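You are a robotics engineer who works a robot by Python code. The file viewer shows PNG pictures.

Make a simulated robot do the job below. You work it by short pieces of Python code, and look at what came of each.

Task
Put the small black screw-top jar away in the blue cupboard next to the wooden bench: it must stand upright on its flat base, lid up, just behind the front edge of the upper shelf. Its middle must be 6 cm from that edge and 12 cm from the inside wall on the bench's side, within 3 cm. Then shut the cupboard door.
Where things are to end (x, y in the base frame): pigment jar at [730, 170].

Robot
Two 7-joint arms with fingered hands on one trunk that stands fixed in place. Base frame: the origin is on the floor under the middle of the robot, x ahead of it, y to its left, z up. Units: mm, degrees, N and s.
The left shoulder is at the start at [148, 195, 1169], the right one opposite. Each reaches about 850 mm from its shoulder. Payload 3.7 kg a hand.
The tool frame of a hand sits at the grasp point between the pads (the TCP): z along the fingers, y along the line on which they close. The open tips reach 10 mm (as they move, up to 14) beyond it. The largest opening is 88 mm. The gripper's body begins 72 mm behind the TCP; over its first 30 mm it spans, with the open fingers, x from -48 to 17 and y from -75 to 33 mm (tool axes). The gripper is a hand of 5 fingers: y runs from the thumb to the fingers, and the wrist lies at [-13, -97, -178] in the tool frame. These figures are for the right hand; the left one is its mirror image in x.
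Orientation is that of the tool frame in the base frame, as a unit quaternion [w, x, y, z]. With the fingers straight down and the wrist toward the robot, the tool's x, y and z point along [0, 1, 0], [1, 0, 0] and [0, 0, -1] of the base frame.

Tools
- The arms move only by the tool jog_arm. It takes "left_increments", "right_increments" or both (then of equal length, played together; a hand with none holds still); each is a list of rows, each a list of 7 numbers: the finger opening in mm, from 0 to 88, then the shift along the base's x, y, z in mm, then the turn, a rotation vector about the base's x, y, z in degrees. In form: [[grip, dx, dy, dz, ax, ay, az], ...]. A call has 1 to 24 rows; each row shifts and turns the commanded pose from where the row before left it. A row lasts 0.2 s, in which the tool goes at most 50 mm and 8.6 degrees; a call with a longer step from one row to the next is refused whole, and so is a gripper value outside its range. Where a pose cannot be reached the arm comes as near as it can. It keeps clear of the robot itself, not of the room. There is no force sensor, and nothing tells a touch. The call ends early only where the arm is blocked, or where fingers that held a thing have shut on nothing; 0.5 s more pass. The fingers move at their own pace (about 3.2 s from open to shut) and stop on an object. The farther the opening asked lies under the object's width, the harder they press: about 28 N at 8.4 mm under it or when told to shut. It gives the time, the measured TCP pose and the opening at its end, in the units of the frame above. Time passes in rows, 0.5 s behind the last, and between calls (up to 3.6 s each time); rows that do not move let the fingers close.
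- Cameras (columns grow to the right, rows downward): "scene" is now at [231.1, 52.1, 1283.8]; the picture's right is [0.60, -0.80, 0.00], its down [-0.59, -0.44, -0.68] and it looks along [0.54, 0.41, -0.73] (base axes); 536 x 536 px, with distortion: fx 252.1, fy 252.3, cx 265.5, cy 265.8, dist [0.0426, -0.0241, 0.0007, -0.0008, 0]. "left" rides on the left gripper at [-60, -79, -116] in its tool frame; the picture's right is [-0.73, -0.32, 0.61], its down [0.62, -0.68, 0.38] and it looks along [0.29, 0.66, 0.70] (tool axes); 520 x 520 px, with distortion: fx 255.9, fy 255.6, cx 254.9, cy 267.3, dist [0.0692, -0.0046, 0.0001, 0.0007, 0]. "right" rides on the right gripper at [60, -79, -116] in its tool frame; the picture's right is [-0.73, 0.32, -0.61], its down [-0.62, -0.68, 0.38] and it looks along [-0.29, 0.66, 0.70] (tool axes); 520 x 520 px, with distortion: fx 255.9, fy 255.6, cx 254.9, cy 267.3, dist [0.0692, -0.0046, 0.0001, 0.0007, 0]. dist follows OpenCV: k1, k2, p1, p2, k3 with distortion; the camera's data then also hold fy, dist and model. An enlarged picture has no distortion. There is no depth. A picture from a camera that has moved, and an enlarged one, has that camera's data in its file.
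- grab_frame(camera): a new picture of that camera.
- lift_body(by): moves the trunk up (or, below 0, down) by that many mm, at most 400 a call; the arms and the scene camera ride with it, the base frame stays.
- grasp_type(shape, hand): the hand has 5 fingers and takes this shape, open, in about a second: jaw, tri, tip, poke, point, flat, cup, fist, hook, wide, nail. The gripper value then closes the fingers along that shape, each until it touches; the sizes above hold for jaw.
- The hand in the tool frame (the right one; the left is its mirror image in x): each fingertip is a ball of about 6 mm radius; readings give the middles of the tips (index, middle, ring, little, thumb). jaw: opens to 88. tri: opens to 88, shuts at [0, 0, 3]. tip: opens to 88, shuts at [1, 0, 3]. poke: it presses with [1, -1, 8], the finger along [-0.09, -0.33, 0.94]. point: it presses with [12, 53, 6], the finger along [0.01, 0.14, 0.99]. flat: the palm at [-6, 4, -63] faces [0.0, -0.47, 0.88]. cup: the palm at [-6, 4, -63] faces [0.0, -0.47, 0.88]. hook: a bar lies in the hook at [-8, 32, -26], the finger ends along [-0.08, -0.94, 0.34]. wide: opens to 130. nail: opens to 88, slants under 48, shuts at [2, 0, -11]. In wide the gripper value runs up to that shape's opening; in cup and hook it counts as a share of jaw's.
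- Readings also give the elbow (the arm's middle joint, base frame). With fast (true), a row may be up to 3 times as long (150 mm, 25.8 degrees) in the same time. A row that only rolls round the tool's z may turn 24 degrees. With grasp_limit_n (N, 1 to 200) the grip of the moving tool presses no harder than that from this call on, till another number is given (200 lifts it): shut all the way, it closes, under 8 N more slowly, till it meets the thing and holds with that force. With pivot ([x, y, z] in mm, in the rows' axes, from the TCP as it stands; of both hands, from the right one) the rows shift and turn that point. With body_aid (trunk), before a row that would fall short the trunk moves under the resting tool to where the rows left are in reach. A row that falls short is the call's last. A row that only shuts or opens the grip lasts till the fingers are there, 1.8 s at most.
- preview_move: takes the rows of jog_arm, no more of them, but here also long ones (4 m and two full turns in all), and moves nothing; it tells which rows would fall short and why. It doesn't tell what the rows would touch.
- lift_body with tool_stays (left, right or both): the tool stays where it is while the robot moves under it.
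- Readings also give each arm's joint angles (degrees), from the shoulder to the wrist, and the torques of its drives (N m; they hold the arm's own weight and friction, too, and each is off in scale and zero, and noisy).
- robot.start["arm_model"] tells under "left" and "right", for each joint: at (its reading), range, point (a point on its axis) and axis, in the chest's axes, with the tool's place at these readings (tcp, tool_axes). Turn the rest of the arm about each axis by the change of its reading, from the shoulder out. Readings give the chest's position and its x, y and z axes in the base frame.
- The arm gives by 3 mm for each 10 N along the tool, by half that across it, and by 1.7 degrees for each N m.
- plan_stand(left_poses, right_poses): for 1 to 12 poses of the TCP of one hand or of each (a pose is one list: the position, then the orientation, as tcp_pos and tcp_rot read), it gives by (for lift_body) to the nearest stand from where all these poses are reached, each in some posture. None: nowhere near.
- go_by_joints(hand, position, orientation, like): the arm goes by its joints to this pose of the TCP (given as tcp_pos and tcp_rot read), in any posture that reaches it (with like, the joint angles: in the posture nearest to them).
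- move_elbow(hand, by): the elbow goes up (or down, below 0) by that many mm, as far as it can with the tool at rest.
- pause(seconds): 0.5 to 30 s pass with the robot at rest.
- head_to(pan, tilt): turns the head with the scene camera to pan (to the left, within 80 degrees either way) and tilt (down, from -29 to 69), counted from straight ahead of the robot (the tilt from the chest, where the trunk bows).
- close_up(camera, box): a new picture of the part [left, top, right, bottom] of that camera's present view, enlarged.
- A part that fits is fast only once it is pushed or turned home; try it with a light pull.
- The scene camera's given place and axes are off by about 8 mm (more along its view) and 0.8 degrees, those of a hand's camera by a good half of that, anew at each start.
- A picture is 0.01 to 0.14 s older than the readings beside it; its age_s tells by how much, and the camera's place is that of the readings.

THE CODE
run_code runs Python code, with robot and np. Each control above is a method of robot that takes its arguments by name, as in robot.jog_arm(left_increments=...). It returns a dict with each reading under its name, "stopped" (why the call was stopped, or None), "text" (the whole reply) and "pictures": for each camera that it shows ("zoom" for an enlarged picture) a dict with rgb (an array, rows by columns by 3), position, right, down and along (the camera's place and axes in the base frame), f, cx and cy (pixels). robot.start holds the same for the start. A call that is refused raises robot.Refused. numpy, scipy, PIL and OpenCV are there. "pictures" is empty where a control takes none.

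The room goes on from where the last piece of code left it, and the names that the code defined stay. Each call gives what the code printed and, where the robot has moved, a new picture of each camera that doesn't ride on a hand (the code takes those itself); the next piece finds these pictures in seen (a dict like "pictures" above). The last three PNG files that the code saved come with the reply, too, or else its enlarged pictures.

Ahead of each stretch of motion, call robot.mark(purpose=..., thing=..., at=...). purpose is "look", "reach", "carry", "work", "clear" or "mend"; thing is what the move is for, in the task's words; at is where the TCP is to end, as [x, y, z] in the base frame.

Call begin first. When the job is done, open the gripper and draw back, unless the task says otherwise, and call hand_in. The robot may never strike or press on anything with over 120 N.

Request:
begin()

```text
The code runs in /workdir/runs/start0.
time_s: 0.0
left_tcp_pos: [396.0, 449.3, 1242.4]
left_tcp_rot: [0.0, 0.706, 0.708, 0.0]
left_gripper_width: 87.9
left_shape: jaw
left_fingertips: [[-5.4, 48.8, 1.6], [9.5, 49.6, 2.8], [23.4, 49.7, -0.1], [35.7, 47.8, -16.4], [-0.3, -50.3, 1.5]]
left_joint angles: [20.7, 82.4, 60.6, 114.9, 95.0, -115.1, 20.2]
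left_joint torques: [6.16, 15.1, 4.33, -1.18, -0.21, 0.79, 0.44]
left_elbow: [161.4, 526.2, 1152.5]
right_tcp_pos: [598.3, -0.9, 1241.6]
right_tcp_rot: [0.0, 0.707, 0.707, 0.0]
right_gripper_width: 88.0
right_shape: jaw
right_fingertips: [[5.7, 49.3, 2.8], [-8.5, 49.7, 3.0], [-23.0, 50.7, -0.1], [-36.0, 47.7, -16.3], [0.1, -50.0, 1.4]]
right_joint angles: [125.0, 19.2, -64.6, 96.7, -108.9, 109.3, -110.3]
right_joint torques: [15.36, 0.13, 6.71, -1.86, -0.29, -0.27, 0.06]
right_elbow: [454.1, -280.0, 1266.1]
trunk travel left (down, up): [-190.0, 225.0]
chest position: [128.9, 0.1, 1175.1]
chest axes: [[0.9444, 0.0004, -0.3288], [-0.0004, 1.0, 0.0], [0.3288, 0.0001, 0.9444]]
head pan, tilt: [36.9, 47.1]
at 0 s; pictures: scene
```

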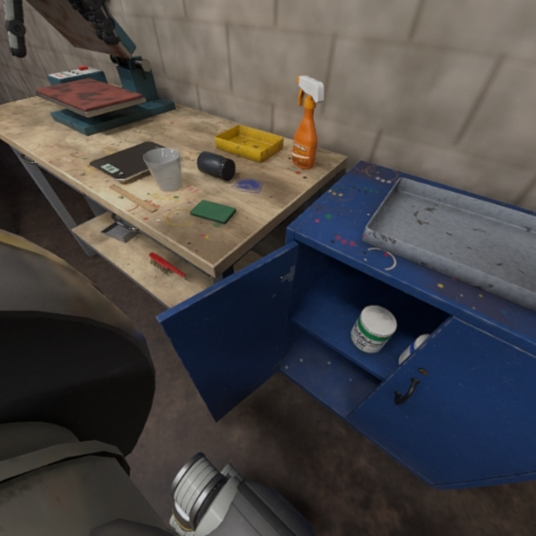

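```python
import json, os
from PIL import Image
s=robot.start
print(s.keys())
print(s['text'])
print(json.dumps(s['arm_model'],default=str))
p=s['pictures']['scene']
print({k:v for k,v in p.items() if k!='rgb'})
print([m for m in dir(robot) if not m.startswith('_')])
def save(p,name,scale=1):
    im=Image.fromarray(np.asarray(p['rgb']).astype(np.uint8))
    if scale!=1: im=im.resize((int(im.width*scale),int(im.height*scale)),Image.LANCZOS)
    im.save(name)
save(p,'scene0.png',2)
r=robot.grab_frame(camera='left');L0=r['pictures']['left'];save(L0,'l0.png',2)
r=robot.grab_frame(camera='right');R0=r['pictures']['right'];save(R0,'r0.png',2)
print({k:v for k,v in L0.items() if k!='rgb'})
print({k:v for k,v in R0.items() if k!='rgb'})
```

```text
dict_keys(['stopped', 'text', 'time_s', 'left_tcp_pos', 'left_tcp_rot', 'left_gripper_width', 'left_shape', 'left_fingertips', 'left_joint angles', 'left_joint torques', 'left_elbow', 'right_tcp_pos', 'right_tcp_rot', 'right_gripper_width', 'right_shape', 'right_fingertips', 'right_joint angles', 'right_joint torques', 'right_elbow', 'trunk travel left (down, up)', 'chest position', 'chest axes', 'head pan, tilt', 'pictures', 'arm_model'])
time_s: 0.0
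left_tcp_pos: [396.0, 449.3, 1242.4]
left_tcp_rot: [0.0, 0.706, 0.708, 0.0]
left_gripper_width: 87.9
left_shape: jaw
left_fingertips: [[-5.4, 48.8, 1.6], [9.5, 49.6, 2.8], [23.4, 49.7, -0.1], [35.7, 47.8, -16.4], [-0.3, -50.3, 1.5]]
left_joint angles: [20.7, 82.4, 60.6, 114.9, 95.0, -115.1, 20.2]
left_joint torques: [6.16, 15.1, 4.33, -1.18, -0.21, 0.79, 0.44]
left_elbow: [161.4, 526.2, 1152.5]
right_tcp_pos: [598.3, -0.9, 1241.6]
right_tcp_rot: [0.0, 0.707, 0.707, 0.0]
right_gripper_width: 88.0
right_shape: jaw
right_fingertips: [[5.7, 49.3, 2.8], [-8.5, 49.7, 3.0], [-23.0, 50.7, -0.1], [-36.0, 47.7, -16.3], [0.1, -50.0, 1.4]]
right_joint angles: [125.0, 19.2, -64.6, 96.7, -108.9, 109.3, -110.3]
right_joint torques: [15.36, 0.13, 6.71, -1.86, -0.29, -0.27, 0.06]
right_elbow: [454.1, -280.0, 1266.1]
trunk travel left (down, up): [-190.0, 225.0]
chest position: [128.9, 0.1, 1175.1]
chest axes: [[0.9444, 0.0004, -0.3288], [-0.0004, 1.0, 0.0], [0.3288, 0.0001, 0.9444]]
head pan, tilt: [36.9, 47.1]
{"left": {"at": [20.67, 82.44, 60.64, 114.89, 95.0, -115.13, 20.24], "range": [[-66.0, 170.0], [-23.0, 147.0], [-147.0, 147.0], [2.0, 144.0], [-164.0, 164.0], [-115.0, 115.0], [-172.0, 172.0]], "point": [[20.0, 125.0, 0.0], [20.0, 195.0, 0.0], [24.6, 294.0, -12.3], [40.1, 528.3, -11.5], [55.0, 526.0, 90.1], [80.1, 460.5, 286.9], [125.8, 460.6, 256.3]], "axis": [[0.0, -1.0, 0.0], [0.9356, 0.0, 0.3531], [-0.0464, -0.9913, 0.123], [0.987, -0.0645, -0.147], [-0.1198, 0.3132, -0.9421], [-0.1924, -0.9383, -0.2875], [-0.8309, -0.0001, 0.5564]], "slides": [false, false, false, false, false, false, false], "tcp": [230.0, 448.0, 150.9], "tool_axes": [[-0.0001, 1.0, 0.0], [0.9444, 0.0001, 0.3288], [0.3288, 0.0, -0.9444]]}, "right": {"at": [124.95, 19.25, -64.55, 96.7, -108.86, 109.29, -110.31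], "range": [[-66.0, 170.0], [-23.0, 147.0], [-147.0, 147.0], [2.0, 144.0], [-164.0, 164.0], [-115.0, 115.0], [-172.0, 172.0]], "point": [[20.0, -125.0, 0.0], [20.0, -195.0, 0.0], [97.3, -227.9, 54.0], [277.5, -279.1, 195.7], [291.4, -199.0, 258.4], [272.1, -14.1, 353.7], [317.8, -14.0, 323.1]], "axis": [[0.0, -1.0, 0.0], [0.5729, 0.0, -0.8196], [0.7738, -0.3296, 0.5408], [-0.6334, -0.4057, 0.659], [-0.0924, 0.8852, 0.456], [-0.5223, 0.3468, -0.7791], [0.8307, 0.0004, -0.5567]], "slides": [false, false, false, false, false, false, false], "tcp": [422.0, -1.4, 217.6], "tool_axes": [[-0.0005, 1.0, -0.0001], [0.9445, 0.0005, 0.3284], [0.3284, 0.0001, -0.9445]]}}
{'position': array([ 231.1,   52.1, 1283.8]), 'right': array([ 0.6004, -0.7997,  0.    ]), 'down': array([-0.5855, -0.4396, -0.6812]), 'along': array([ 0.5447,  0.409 , -0.7321]), 'f': 252.1, 'cx': 265.5, 'cy': 265.8, 'fy': 252.3, 'dist': array([ 0.0426, -0.0241,  0.0007, -0.0008,  0.    ]), 'model': 'radial', 'age_s': 0.022}
['Refused', 'start']
{'position': array([ 316.7,  389.6, 1358.6]), 'right': array([-0.3223, -0.7267, -0.6066]), 'down': array([-0.6817,  0.6228, -0.3839]), 'along': array([ 0.6568,  0.2897, -0.6961]), 'f': 255.9, 'cx': 254.9, 'cy': 267.3, 'fy': 255.6, 'dist': array([ 0.0692, -0.0046,  0.0001,  0.0007,  0.    ]), 'model': 'radial', 'age_s': 0.028}
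{'position': array([ 520.1,   58.3, 1357.4]), 'right': array([ 0.3245, -0.7255,  0.607 ]), 'down': array([-0.6817, -0.6242, -0.3816]), 'along': array([ 0.6557, -0.2901, -0.6971]), 'f': 255.9, 'cx': 254.9, 'cy': 267.3, 'fy': 255.6, 'dist': array([ 0.0692, -0.0046,  0.0001,  0.0007,  0.    ]), 'model': 'radial', 'age_s': 0.047}
at 0 s; pictures: scene0.png, l0.png, r0.png
```

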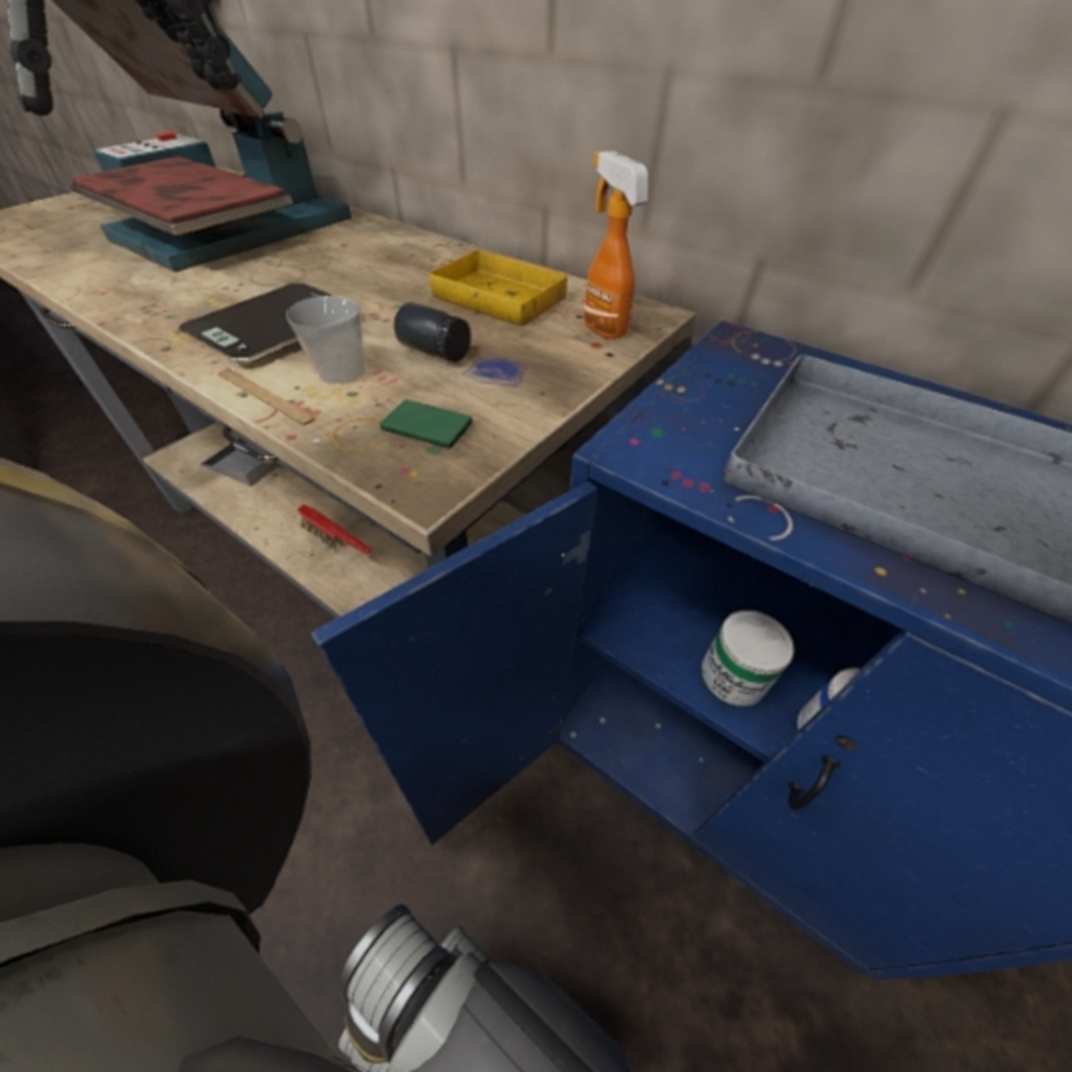

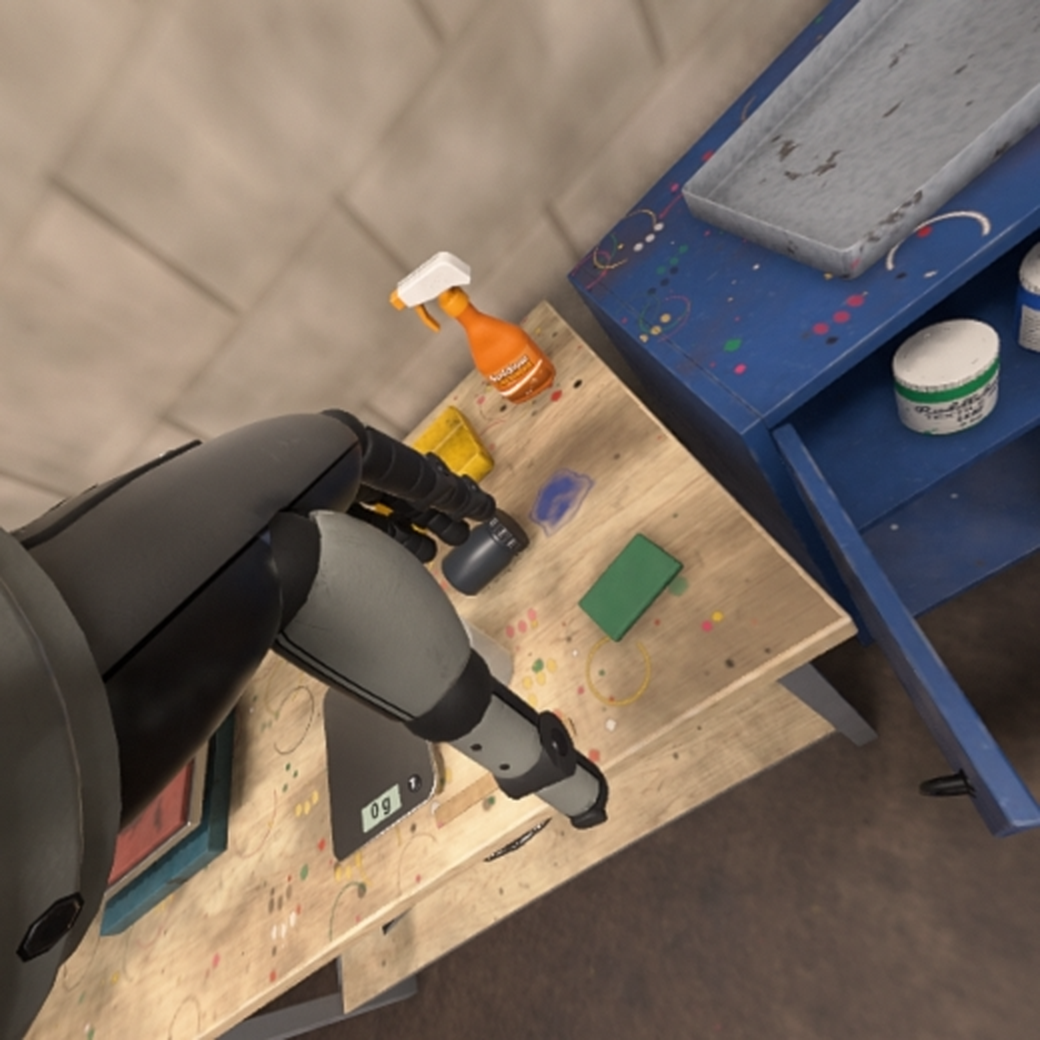

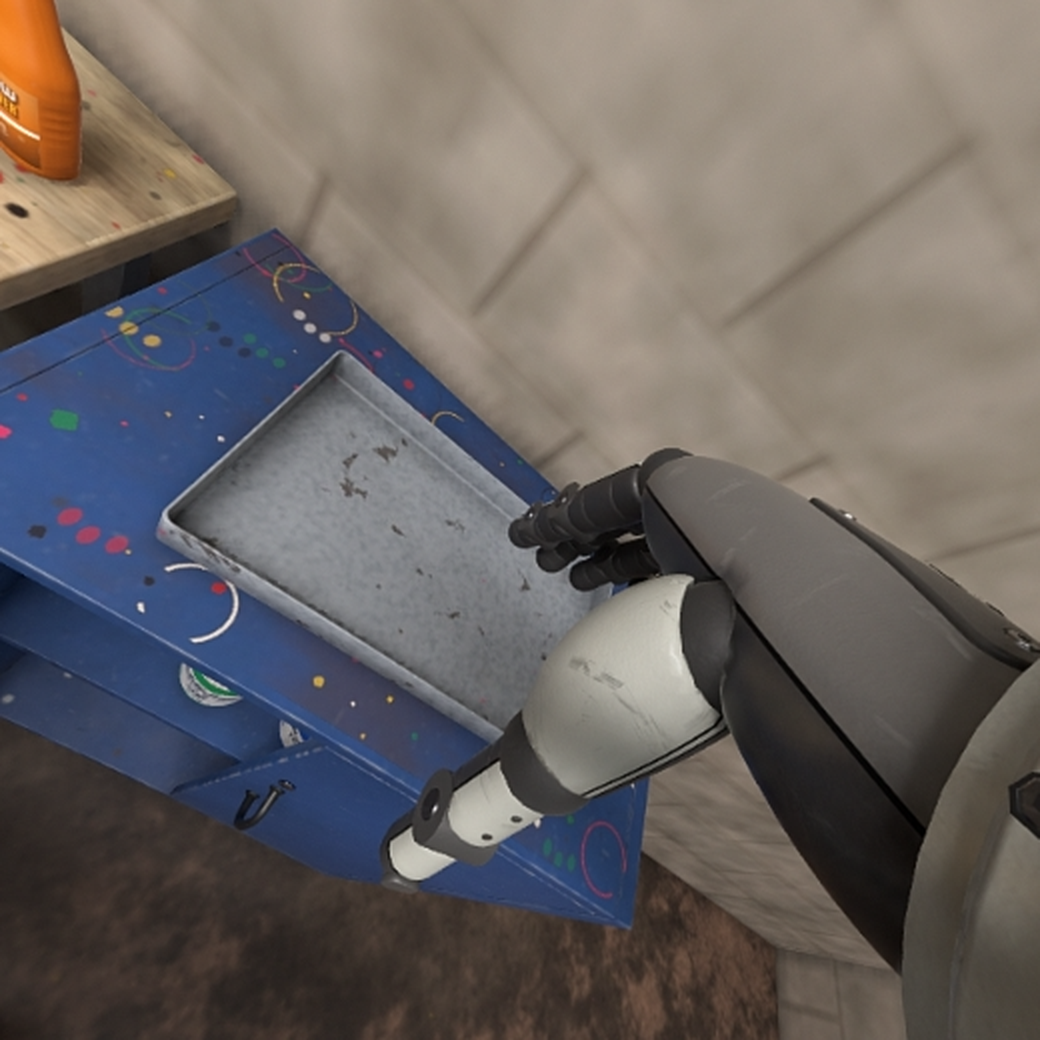

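```python
import cv2
from scipy.spatial.transform import Rotation as Rot
S0=s['pictures']['scene']
def K(p): return np.array([[p['f'],0,p['cx']],[0,p.get('fy',p['f']),p['cy']],[0,0,1]],float)
def RC(p): return np.array([p['right'],p['down'],p['along']],float).T
def ray(p,u,v):
    d=p.get('dist',None)
    d=np.zeros(5) if d is None else np.array(d,float)
    q=cv2.undistortPoints(np.array([[[u,v]]],float),K(p),d)[0,0]
    r=RC(p)@np.array([q[0],q[1],1]); return np.array(p['position'],float), r/np.linalg.norm(r)
def proj(p,X):
    X=np.atleast_2d(np.array(X,float))
    c=(X-np.array(p['position']))@RC(p)
    d=p.get('dist',None)
    d=np.zeros(5) if d is None else np.array(d,float)
    q,_=cv2.projectPoints(c,np.zeros(3),np.zeros(3),K(p),d)
    return q[:,0,:]
def tri(*obs):
    A=np.zeros((3,3));b=np.zeros(3);rs=[ray(*o) for o in obs]
    for o,d in rs:
        M=np.eye(3)-np.outer(d,d);A+=M;b+=M@o
    X=np.linalg.solve(A,b)
    return X.round(1),[round(float(np.linalg.norm(np.cross(X-o,d))),1) for o,d in rs]
def onplane(p,u,v,ax,val):
    o,d=ray(p,u,v);t=(val-o[ax])/d[ax];return (o+t*d).round(1)
def zoom(cam,box,name=None):
    r=robot.close_up(camera=cam,box=box);z=r['pictures']['zoom']
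    if name: save(z,name)
    return z
Zs_jar=zoom('scene',[170,120,260,210],'zs_jar.png')
print({k:v for k,v in Zs_jar.items() if k!='rgb'},Zs_jar['rgb'].shape)
Zl_jar=zoom('left',[200,230,290,320],'zl_jar.png')
Zs_cup=zoom('scene',[260,210,470,420],'zs_cup.png')
```

```text
{'position': array([ 231.1,   52.1, 1283.8]), 'right': array([ 0.6004, -0.7997,  0.    ]), 'down': array([-0.5855, -0.4396, -0.6812]), 'along': array([ 0.5447,  0.409 , -0.7321]), 'f': 1512.4, 'cx': 568.3, 'cy': 866.6, 'age_s': 0.022} (536, 536, 3)
at 0 s; pictures: zs_jar.png, zl_jar.png, zs_cup.png
```

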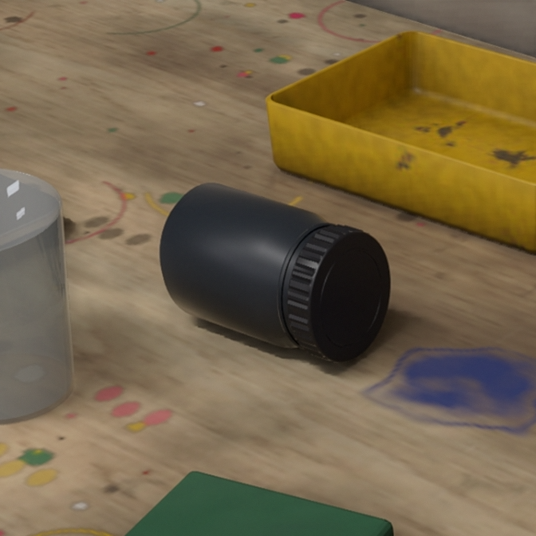

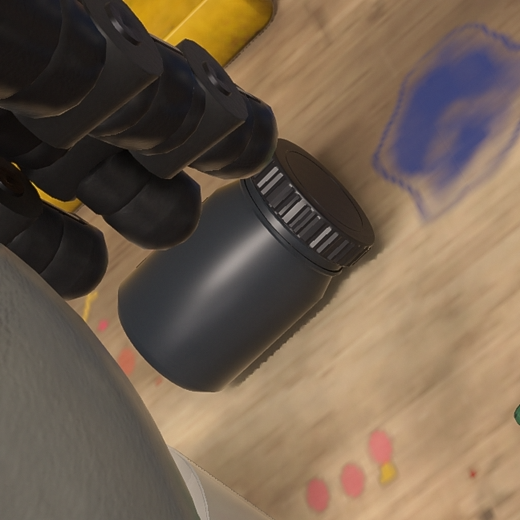

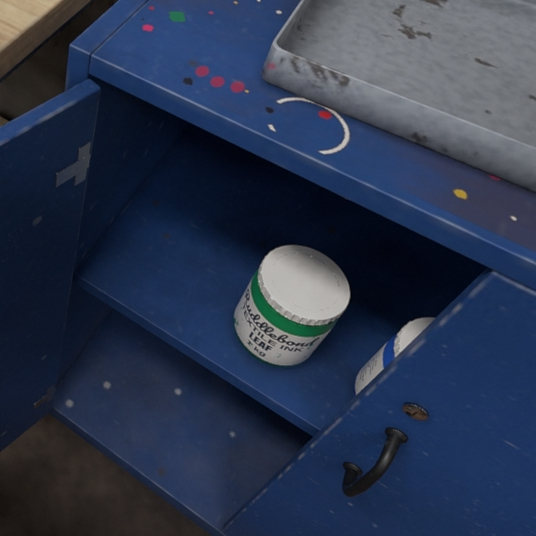

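```python
def bright(p,name,g=0.6,scale=2):
    a=(np.asarray(p['rgb'])/255.)**g*255
    im=Image.fromarray(a.astype(np.uint8)); im=im.resize((int(im.width*scale),int(im.height*scale)),Image.LANCZOS); im.save(name)
Zl_cup=zoom('left',[340,100,520,280]);bright(Zl_cup,'a.png')
Zr_cup=zoom('right',[0,230,190,420]);bright(Zr_cup,'b.png')
bright(Zs_cup,'c.png')
```

```text
at 0 s; pictures: a.png, b.png, c.png
```

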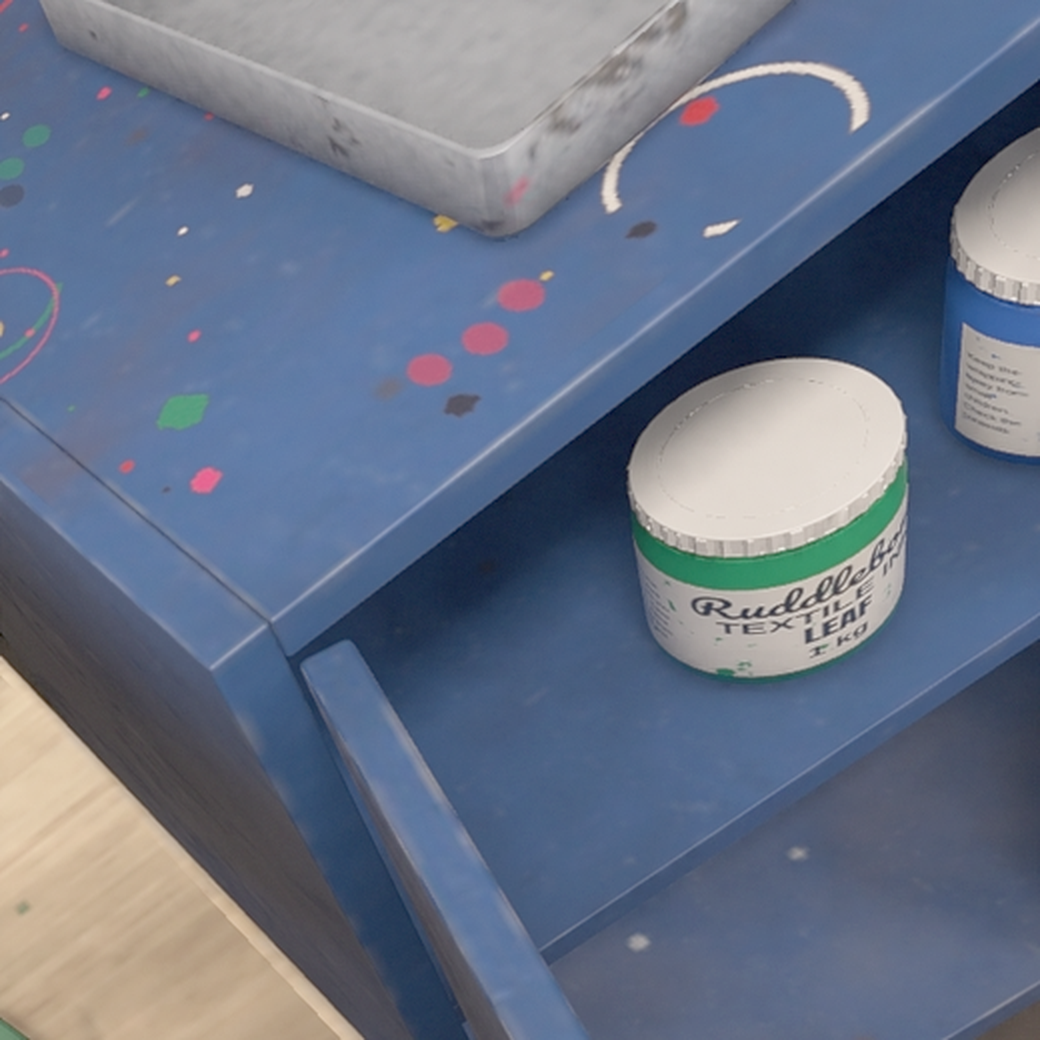

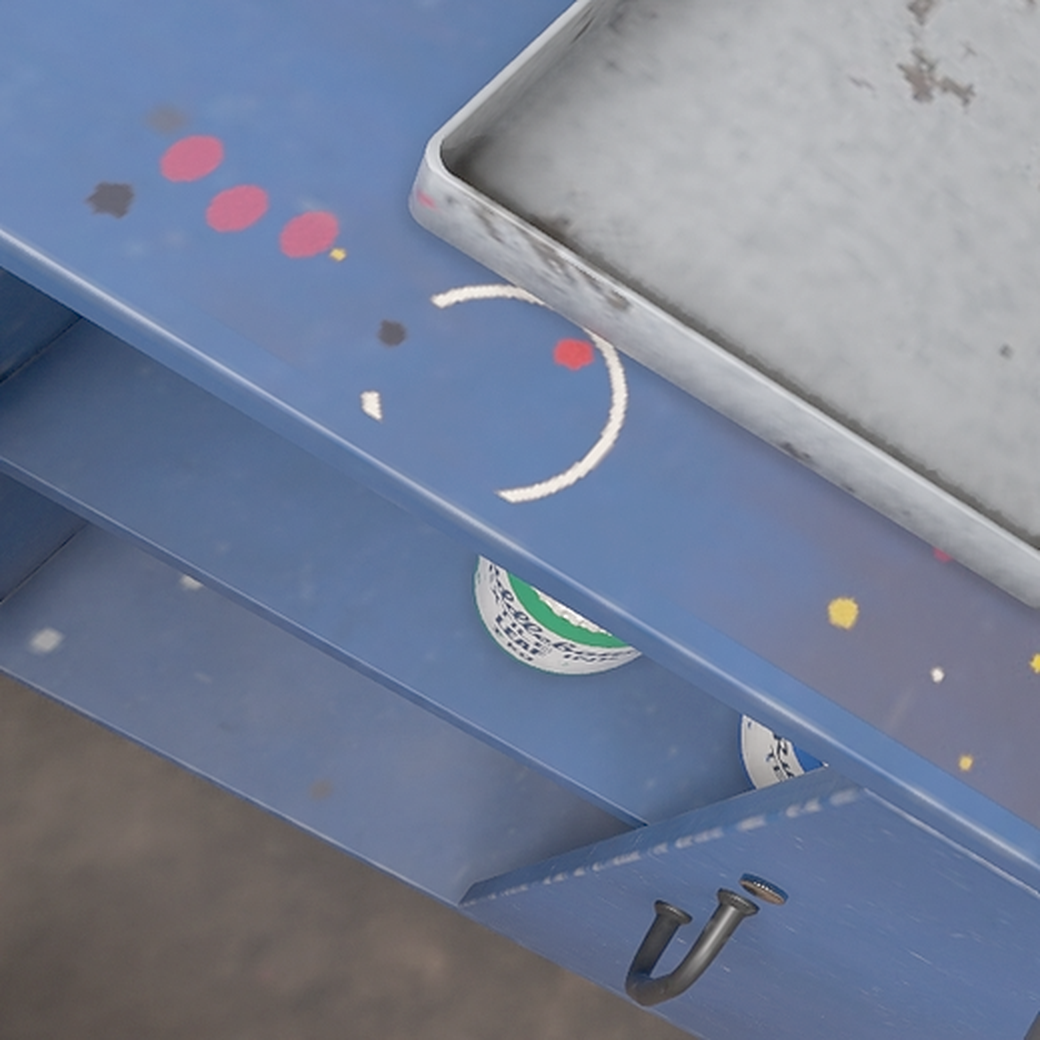

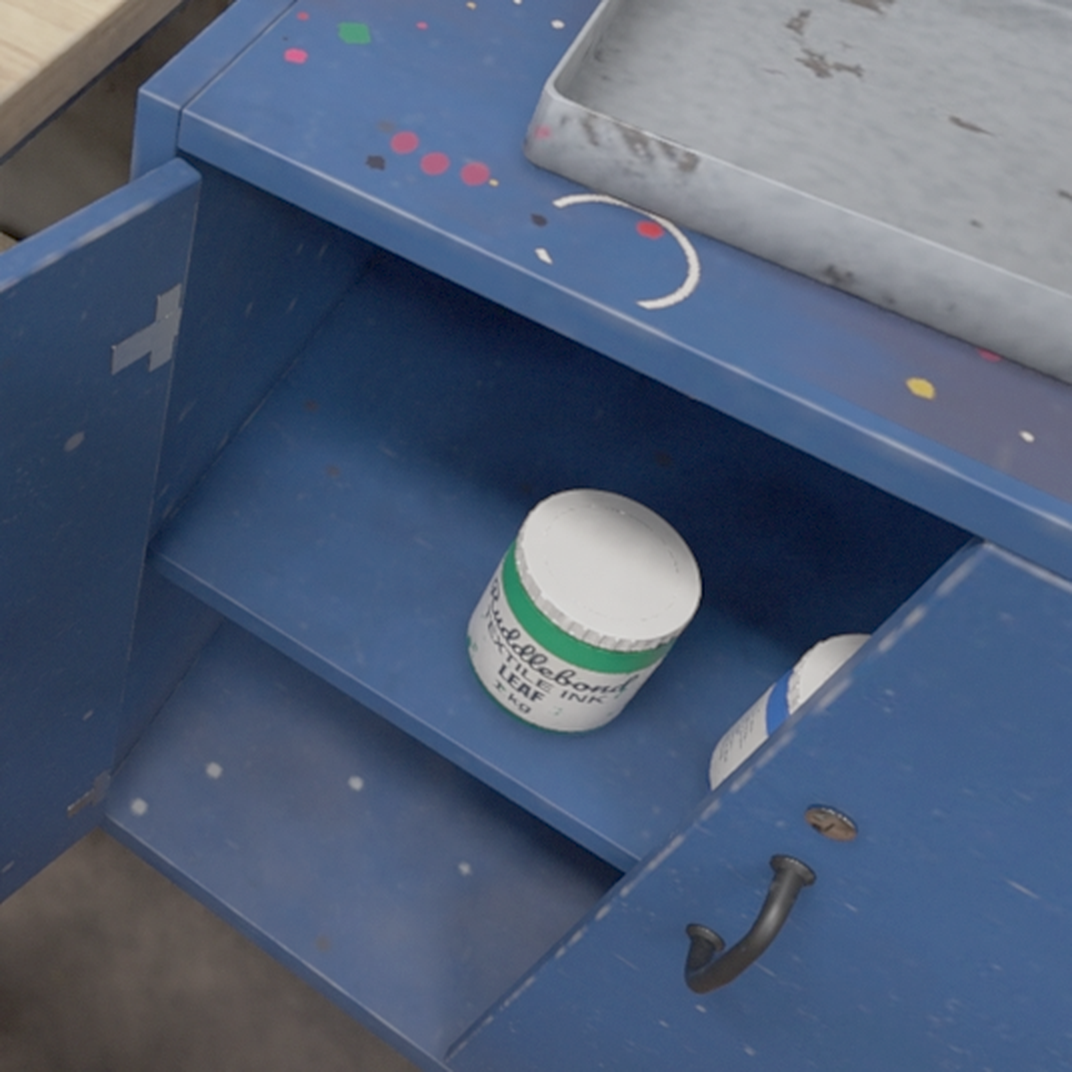

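```python
def h(p,U,V,sc=2): return (p,(U+.5)/sc-.5,(V+.5)/sc-.5)
obs={
'pink1':[h(Zl_cup,430,370),h(Zr_cup,192,159),h(Zs_cup,404,142)],
'pink2':[h(Zl_cup,485,339),h(Zr_cup,237,208),h(Zs_cup,434,163)],
'pink3':[h(Zl_cup,521,295),h(Zr_cup,309,234),h(Zs_cup,475,173)],
'red':[h(Zl_cup,699,111),h(Zr_cup,573,354),h(Zs_cup,650,229)],
'blk':[h(Zl_cup,641,230),h(Zr_cup,392,333),h(Zs_cup,539,219)],
'green':[h(Zl_cup,183,412),h(R0,65,420),h(Zs_cup,354,33)],
'yellow':[h(Zr_cup,843,612),h(Zs_cup,921,388)],
'w1':[h(Zl_cup,638,942),h(Zr_cup,45,640),h(Zs_cup,214,770)],
'w2':[h(Zl_cup,798,853),h(Zr_cup,190,582),h(Zs_cup,356,783)],
'brown':[h(Zr_cup,321,790),h(Zs_cup,323,943)],
'top_inner_corner':[h(Zl_cup,271,622),h(Zs_cup,183,108)],
'top_outer_corner':[h(Zl_cup,212,668),h(Zs_cup,140,92)],
'top_under_corner':[h(Zl_cup,289,657),h(Zs_cup,178,149)],
'back_corner':[h(L0,568,275),h(R0,277,229),h(S0,722,321)],
'bench_back':[h(L0,546,300),h(R0,238,192),h(S0,695,314)],
'bench_front':[h(L0,853,620),h(S0,428,535)],
'door_tip_in':[h(L0,1040,820),h(S0,324,643)],
'door_tip_out':[h(L0,1003,832),h(S0,312,634)],
'door_hinge_in':[h(Zl_cup,352,641),h(Zs_cup,200,177)],
'door_hinge_out':[h(Zl_cup,302,664),h(Zs_cup,177,157)],
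'rdoor_top':[h(Zr_cup,862,790),h(Zs_cup,982,541)],
'rdoor_bot':[h(Zr_cup,462,905),h(Zs_cup,446,1056)],
'lock':[h(Zr_cup,764,890),h(Zs_cup,831,823)],
'tub_top':[h(Zl_cup,767,449),h(Zs_cup,609,562)],
'bp1':[(Zl_jar,318,494),(Zs_jar,109,394)],
'bp2':[(Zl_jar,352,481),(Zs_jar,126,409)],
'bp3':[(Zl_jar,380,447),(Zs_jar,158,418)],
}
for k,v in obs.items(): print(k,*tri(*v))
```

```text
pink1 [687.9 189.6 896.5] [6.8, 7.6, 4.8]
pink2 [683.6 172.9 896. ] [6.8, 7.5, 4.7]
pink3 [688.5 155.8 895.8] [6.9, 7.5, 4.8]
red [702.1  82.2 894.2] [6.9, 7.2, 4.8]
blk [678.5 122.  895.1] [7.0, 7.4, 4.8]
green [746.9 245.6 897.1] [6.3, 7.4, 5.2]
yellow [671.3 -30.1 904.3] [1.0, 1.0]
w1 [631.6 183.5 417.2] [43.9, 12.1, 36.8]
w2 [650.7 120.  453.1] [8.9, 42.1, 39.2]
brown [655.6  54.   98.6] [6.8, 6.8]
top_inner_corner [658.4 284.2 889.9] [1.6, 1.6]
top_outer_corner [658.4 307.8 889.1] [0.8, 0.8]
top_under_corner [658.8 284.1 865. ] [0.8, 0.8]
back_corner [1090.8  303.6  897.1] [4.1, 6.0, 5.3]
bench_back [1088.3  351.4  897.5] [3.4, 4.6, 5.5]
bench_front [454.  356.3 891.2] [0.2, 0.2]
door_tip_in [314.6 360.6 858.8] [0.3, 0.3]
door_tip_out [315.3 381.1 854.6] [0.8, 0.8]
door_hinge_in [650.3 266.3 862.1] [1.2, 1.2]
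door_hinge_out [655.  282.4 863. ] [1.2, 1.2]
rdoor_top [637.7 -69.8 879.5] [0.3, 0.3]
rdoor_bot [634.8 -64.7 113.2] [7.5, 7.5]
lock [ 635.9 -108.   675.2] [1.5, 1.5]
tub_top [770.6  21.7 595.6] [1.0, 1.0]
bp1 [630.1 630.1 903.4] [0.4, 0.4]
bp2 [626.1 614.4 902.5] [0.8, 0.8]
bp3 [631.3 597.8 901.2] [0.6, 0.6]
at 0 s; pictures: none, as the robot has not moved
```

```python
obs['w1']=[h(Zr_cup,45,640),h(Zs_cup,139,806)]
obs['w2']=[h(Zr_cup,190,580),h(Zs_cup,214,770)]
obs['w3']=[h(Zl_cup,638,942),h(Zs_cup,356,783)]
obs['w4']=[h(Zl_cup,798,853),h(Zs_cup,464,869)]
for k in ['w1','w2','w3','w4']: print(k,*tri(*obs[k]))
Zs_b=zoom('scene',[270,110,420,260]);bright(Zs_b,'a.png',0.8)
Zl_b=zoom('left',[235,85,385,235]);bright(Zl_b,'b.png',0.8)
Zr_b=zoom('right',[0,40,200,240]);bright(Zr_b,'c.png',0.8)
```

```text
w1 [654.9 241.3 108. ] [6.8, 6.8]
w2 [721.6 204.8 112.9] [5.9, 5.9]
w3 [820.8 104.1  45.6] [0.3, 0.3]
w4 [809.8 -12.5  43.9] [0.8, 0.8]
at 0 s; pictures: a.png, b.png, c.png
```

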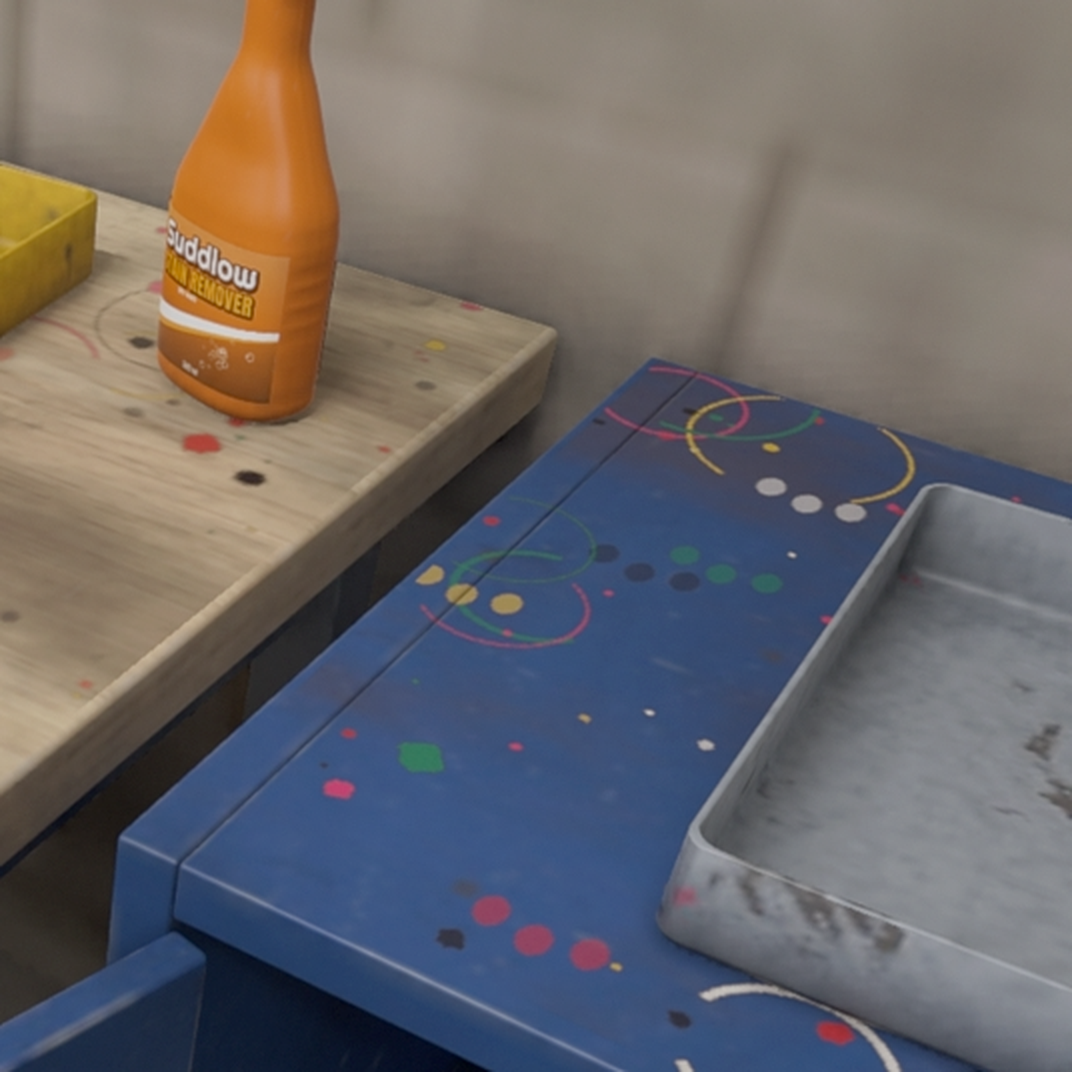

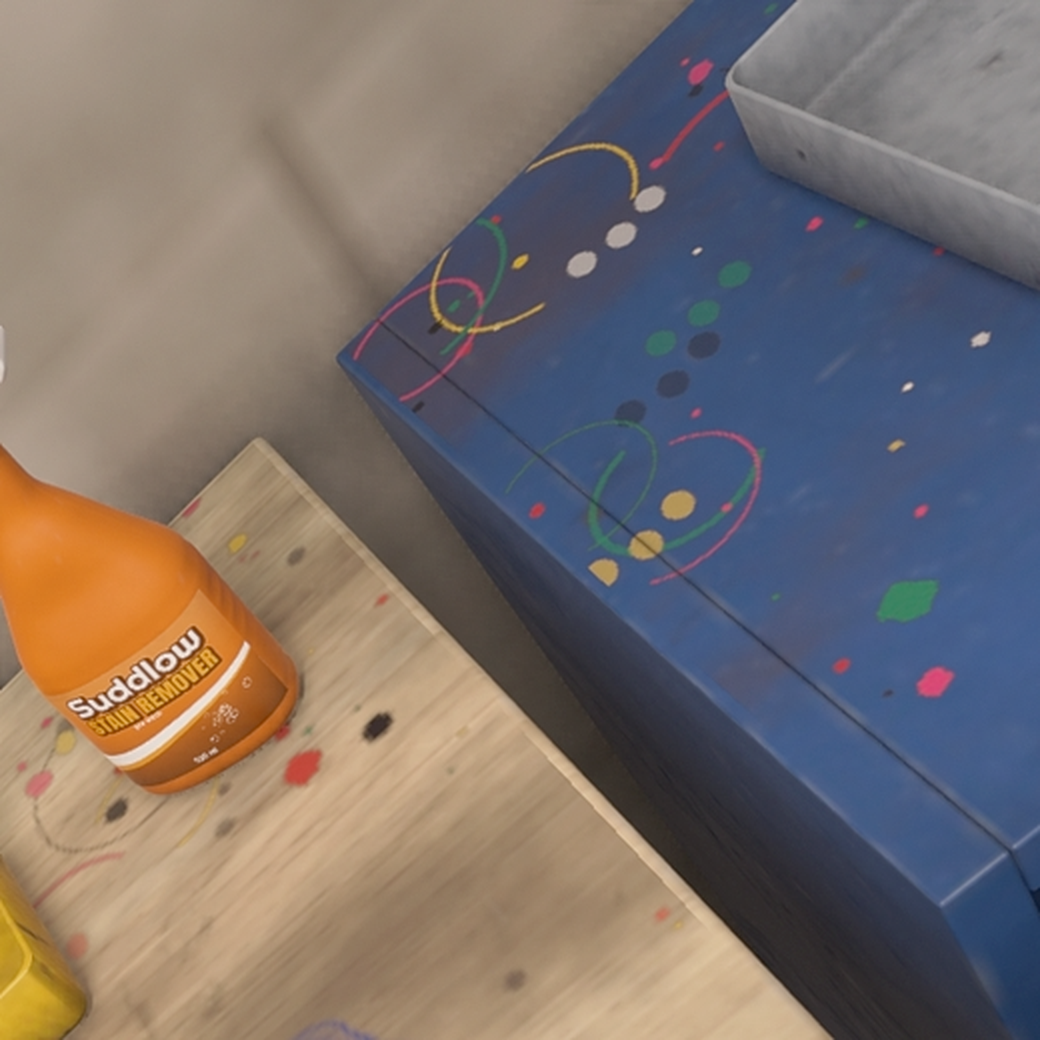

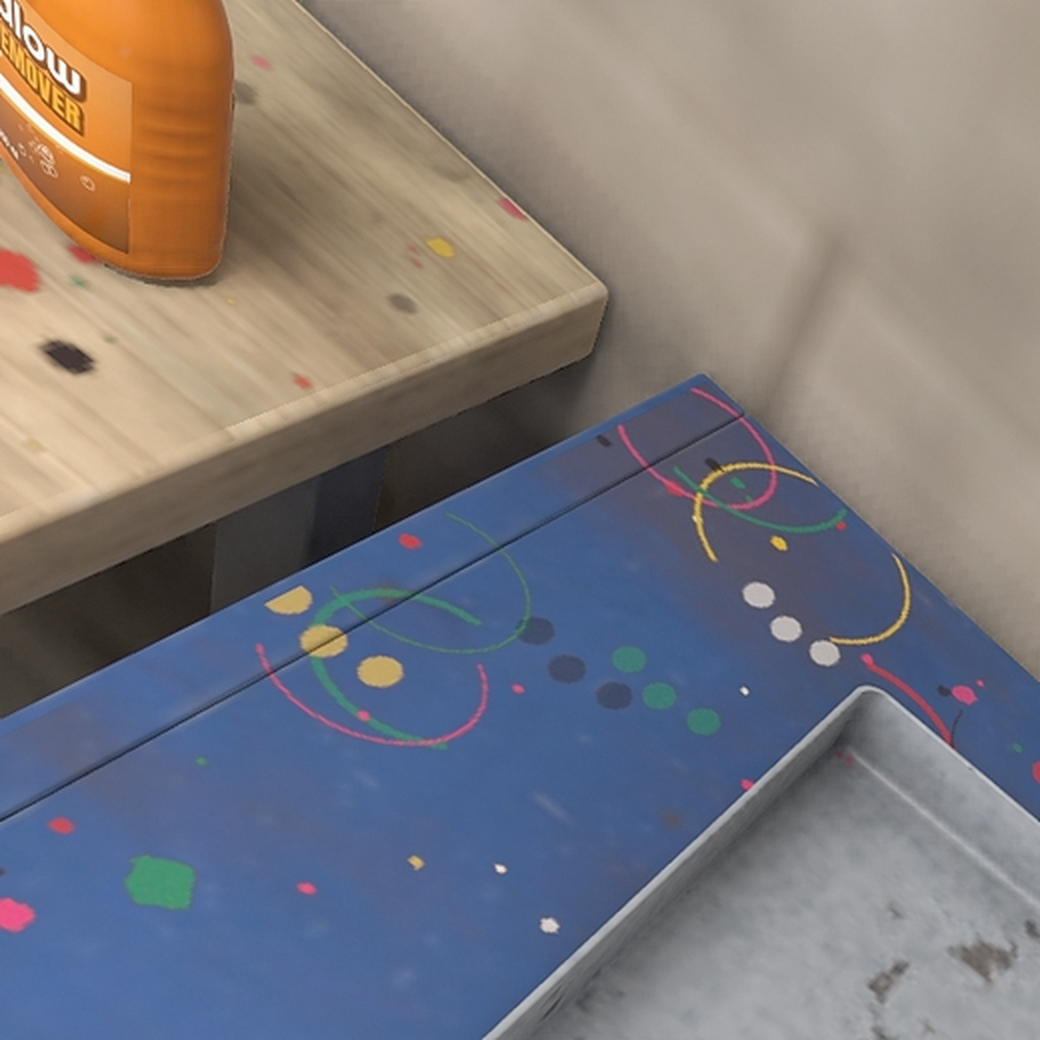

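```python
Zs_c=zoom('scene',[110,130,290,310]);bright(Zs_c,'a.png',0.9)
Zl_c=zoom('left',[220,210,440,430]);bright(Zl_c,'b.png',0.9)
Zl_d=zoom('left',[380,300,520,440]);bright(Zl_d,'c.png',0.7)
```

```text
at 0 s; pictures: a.png, b.png, c.png
```

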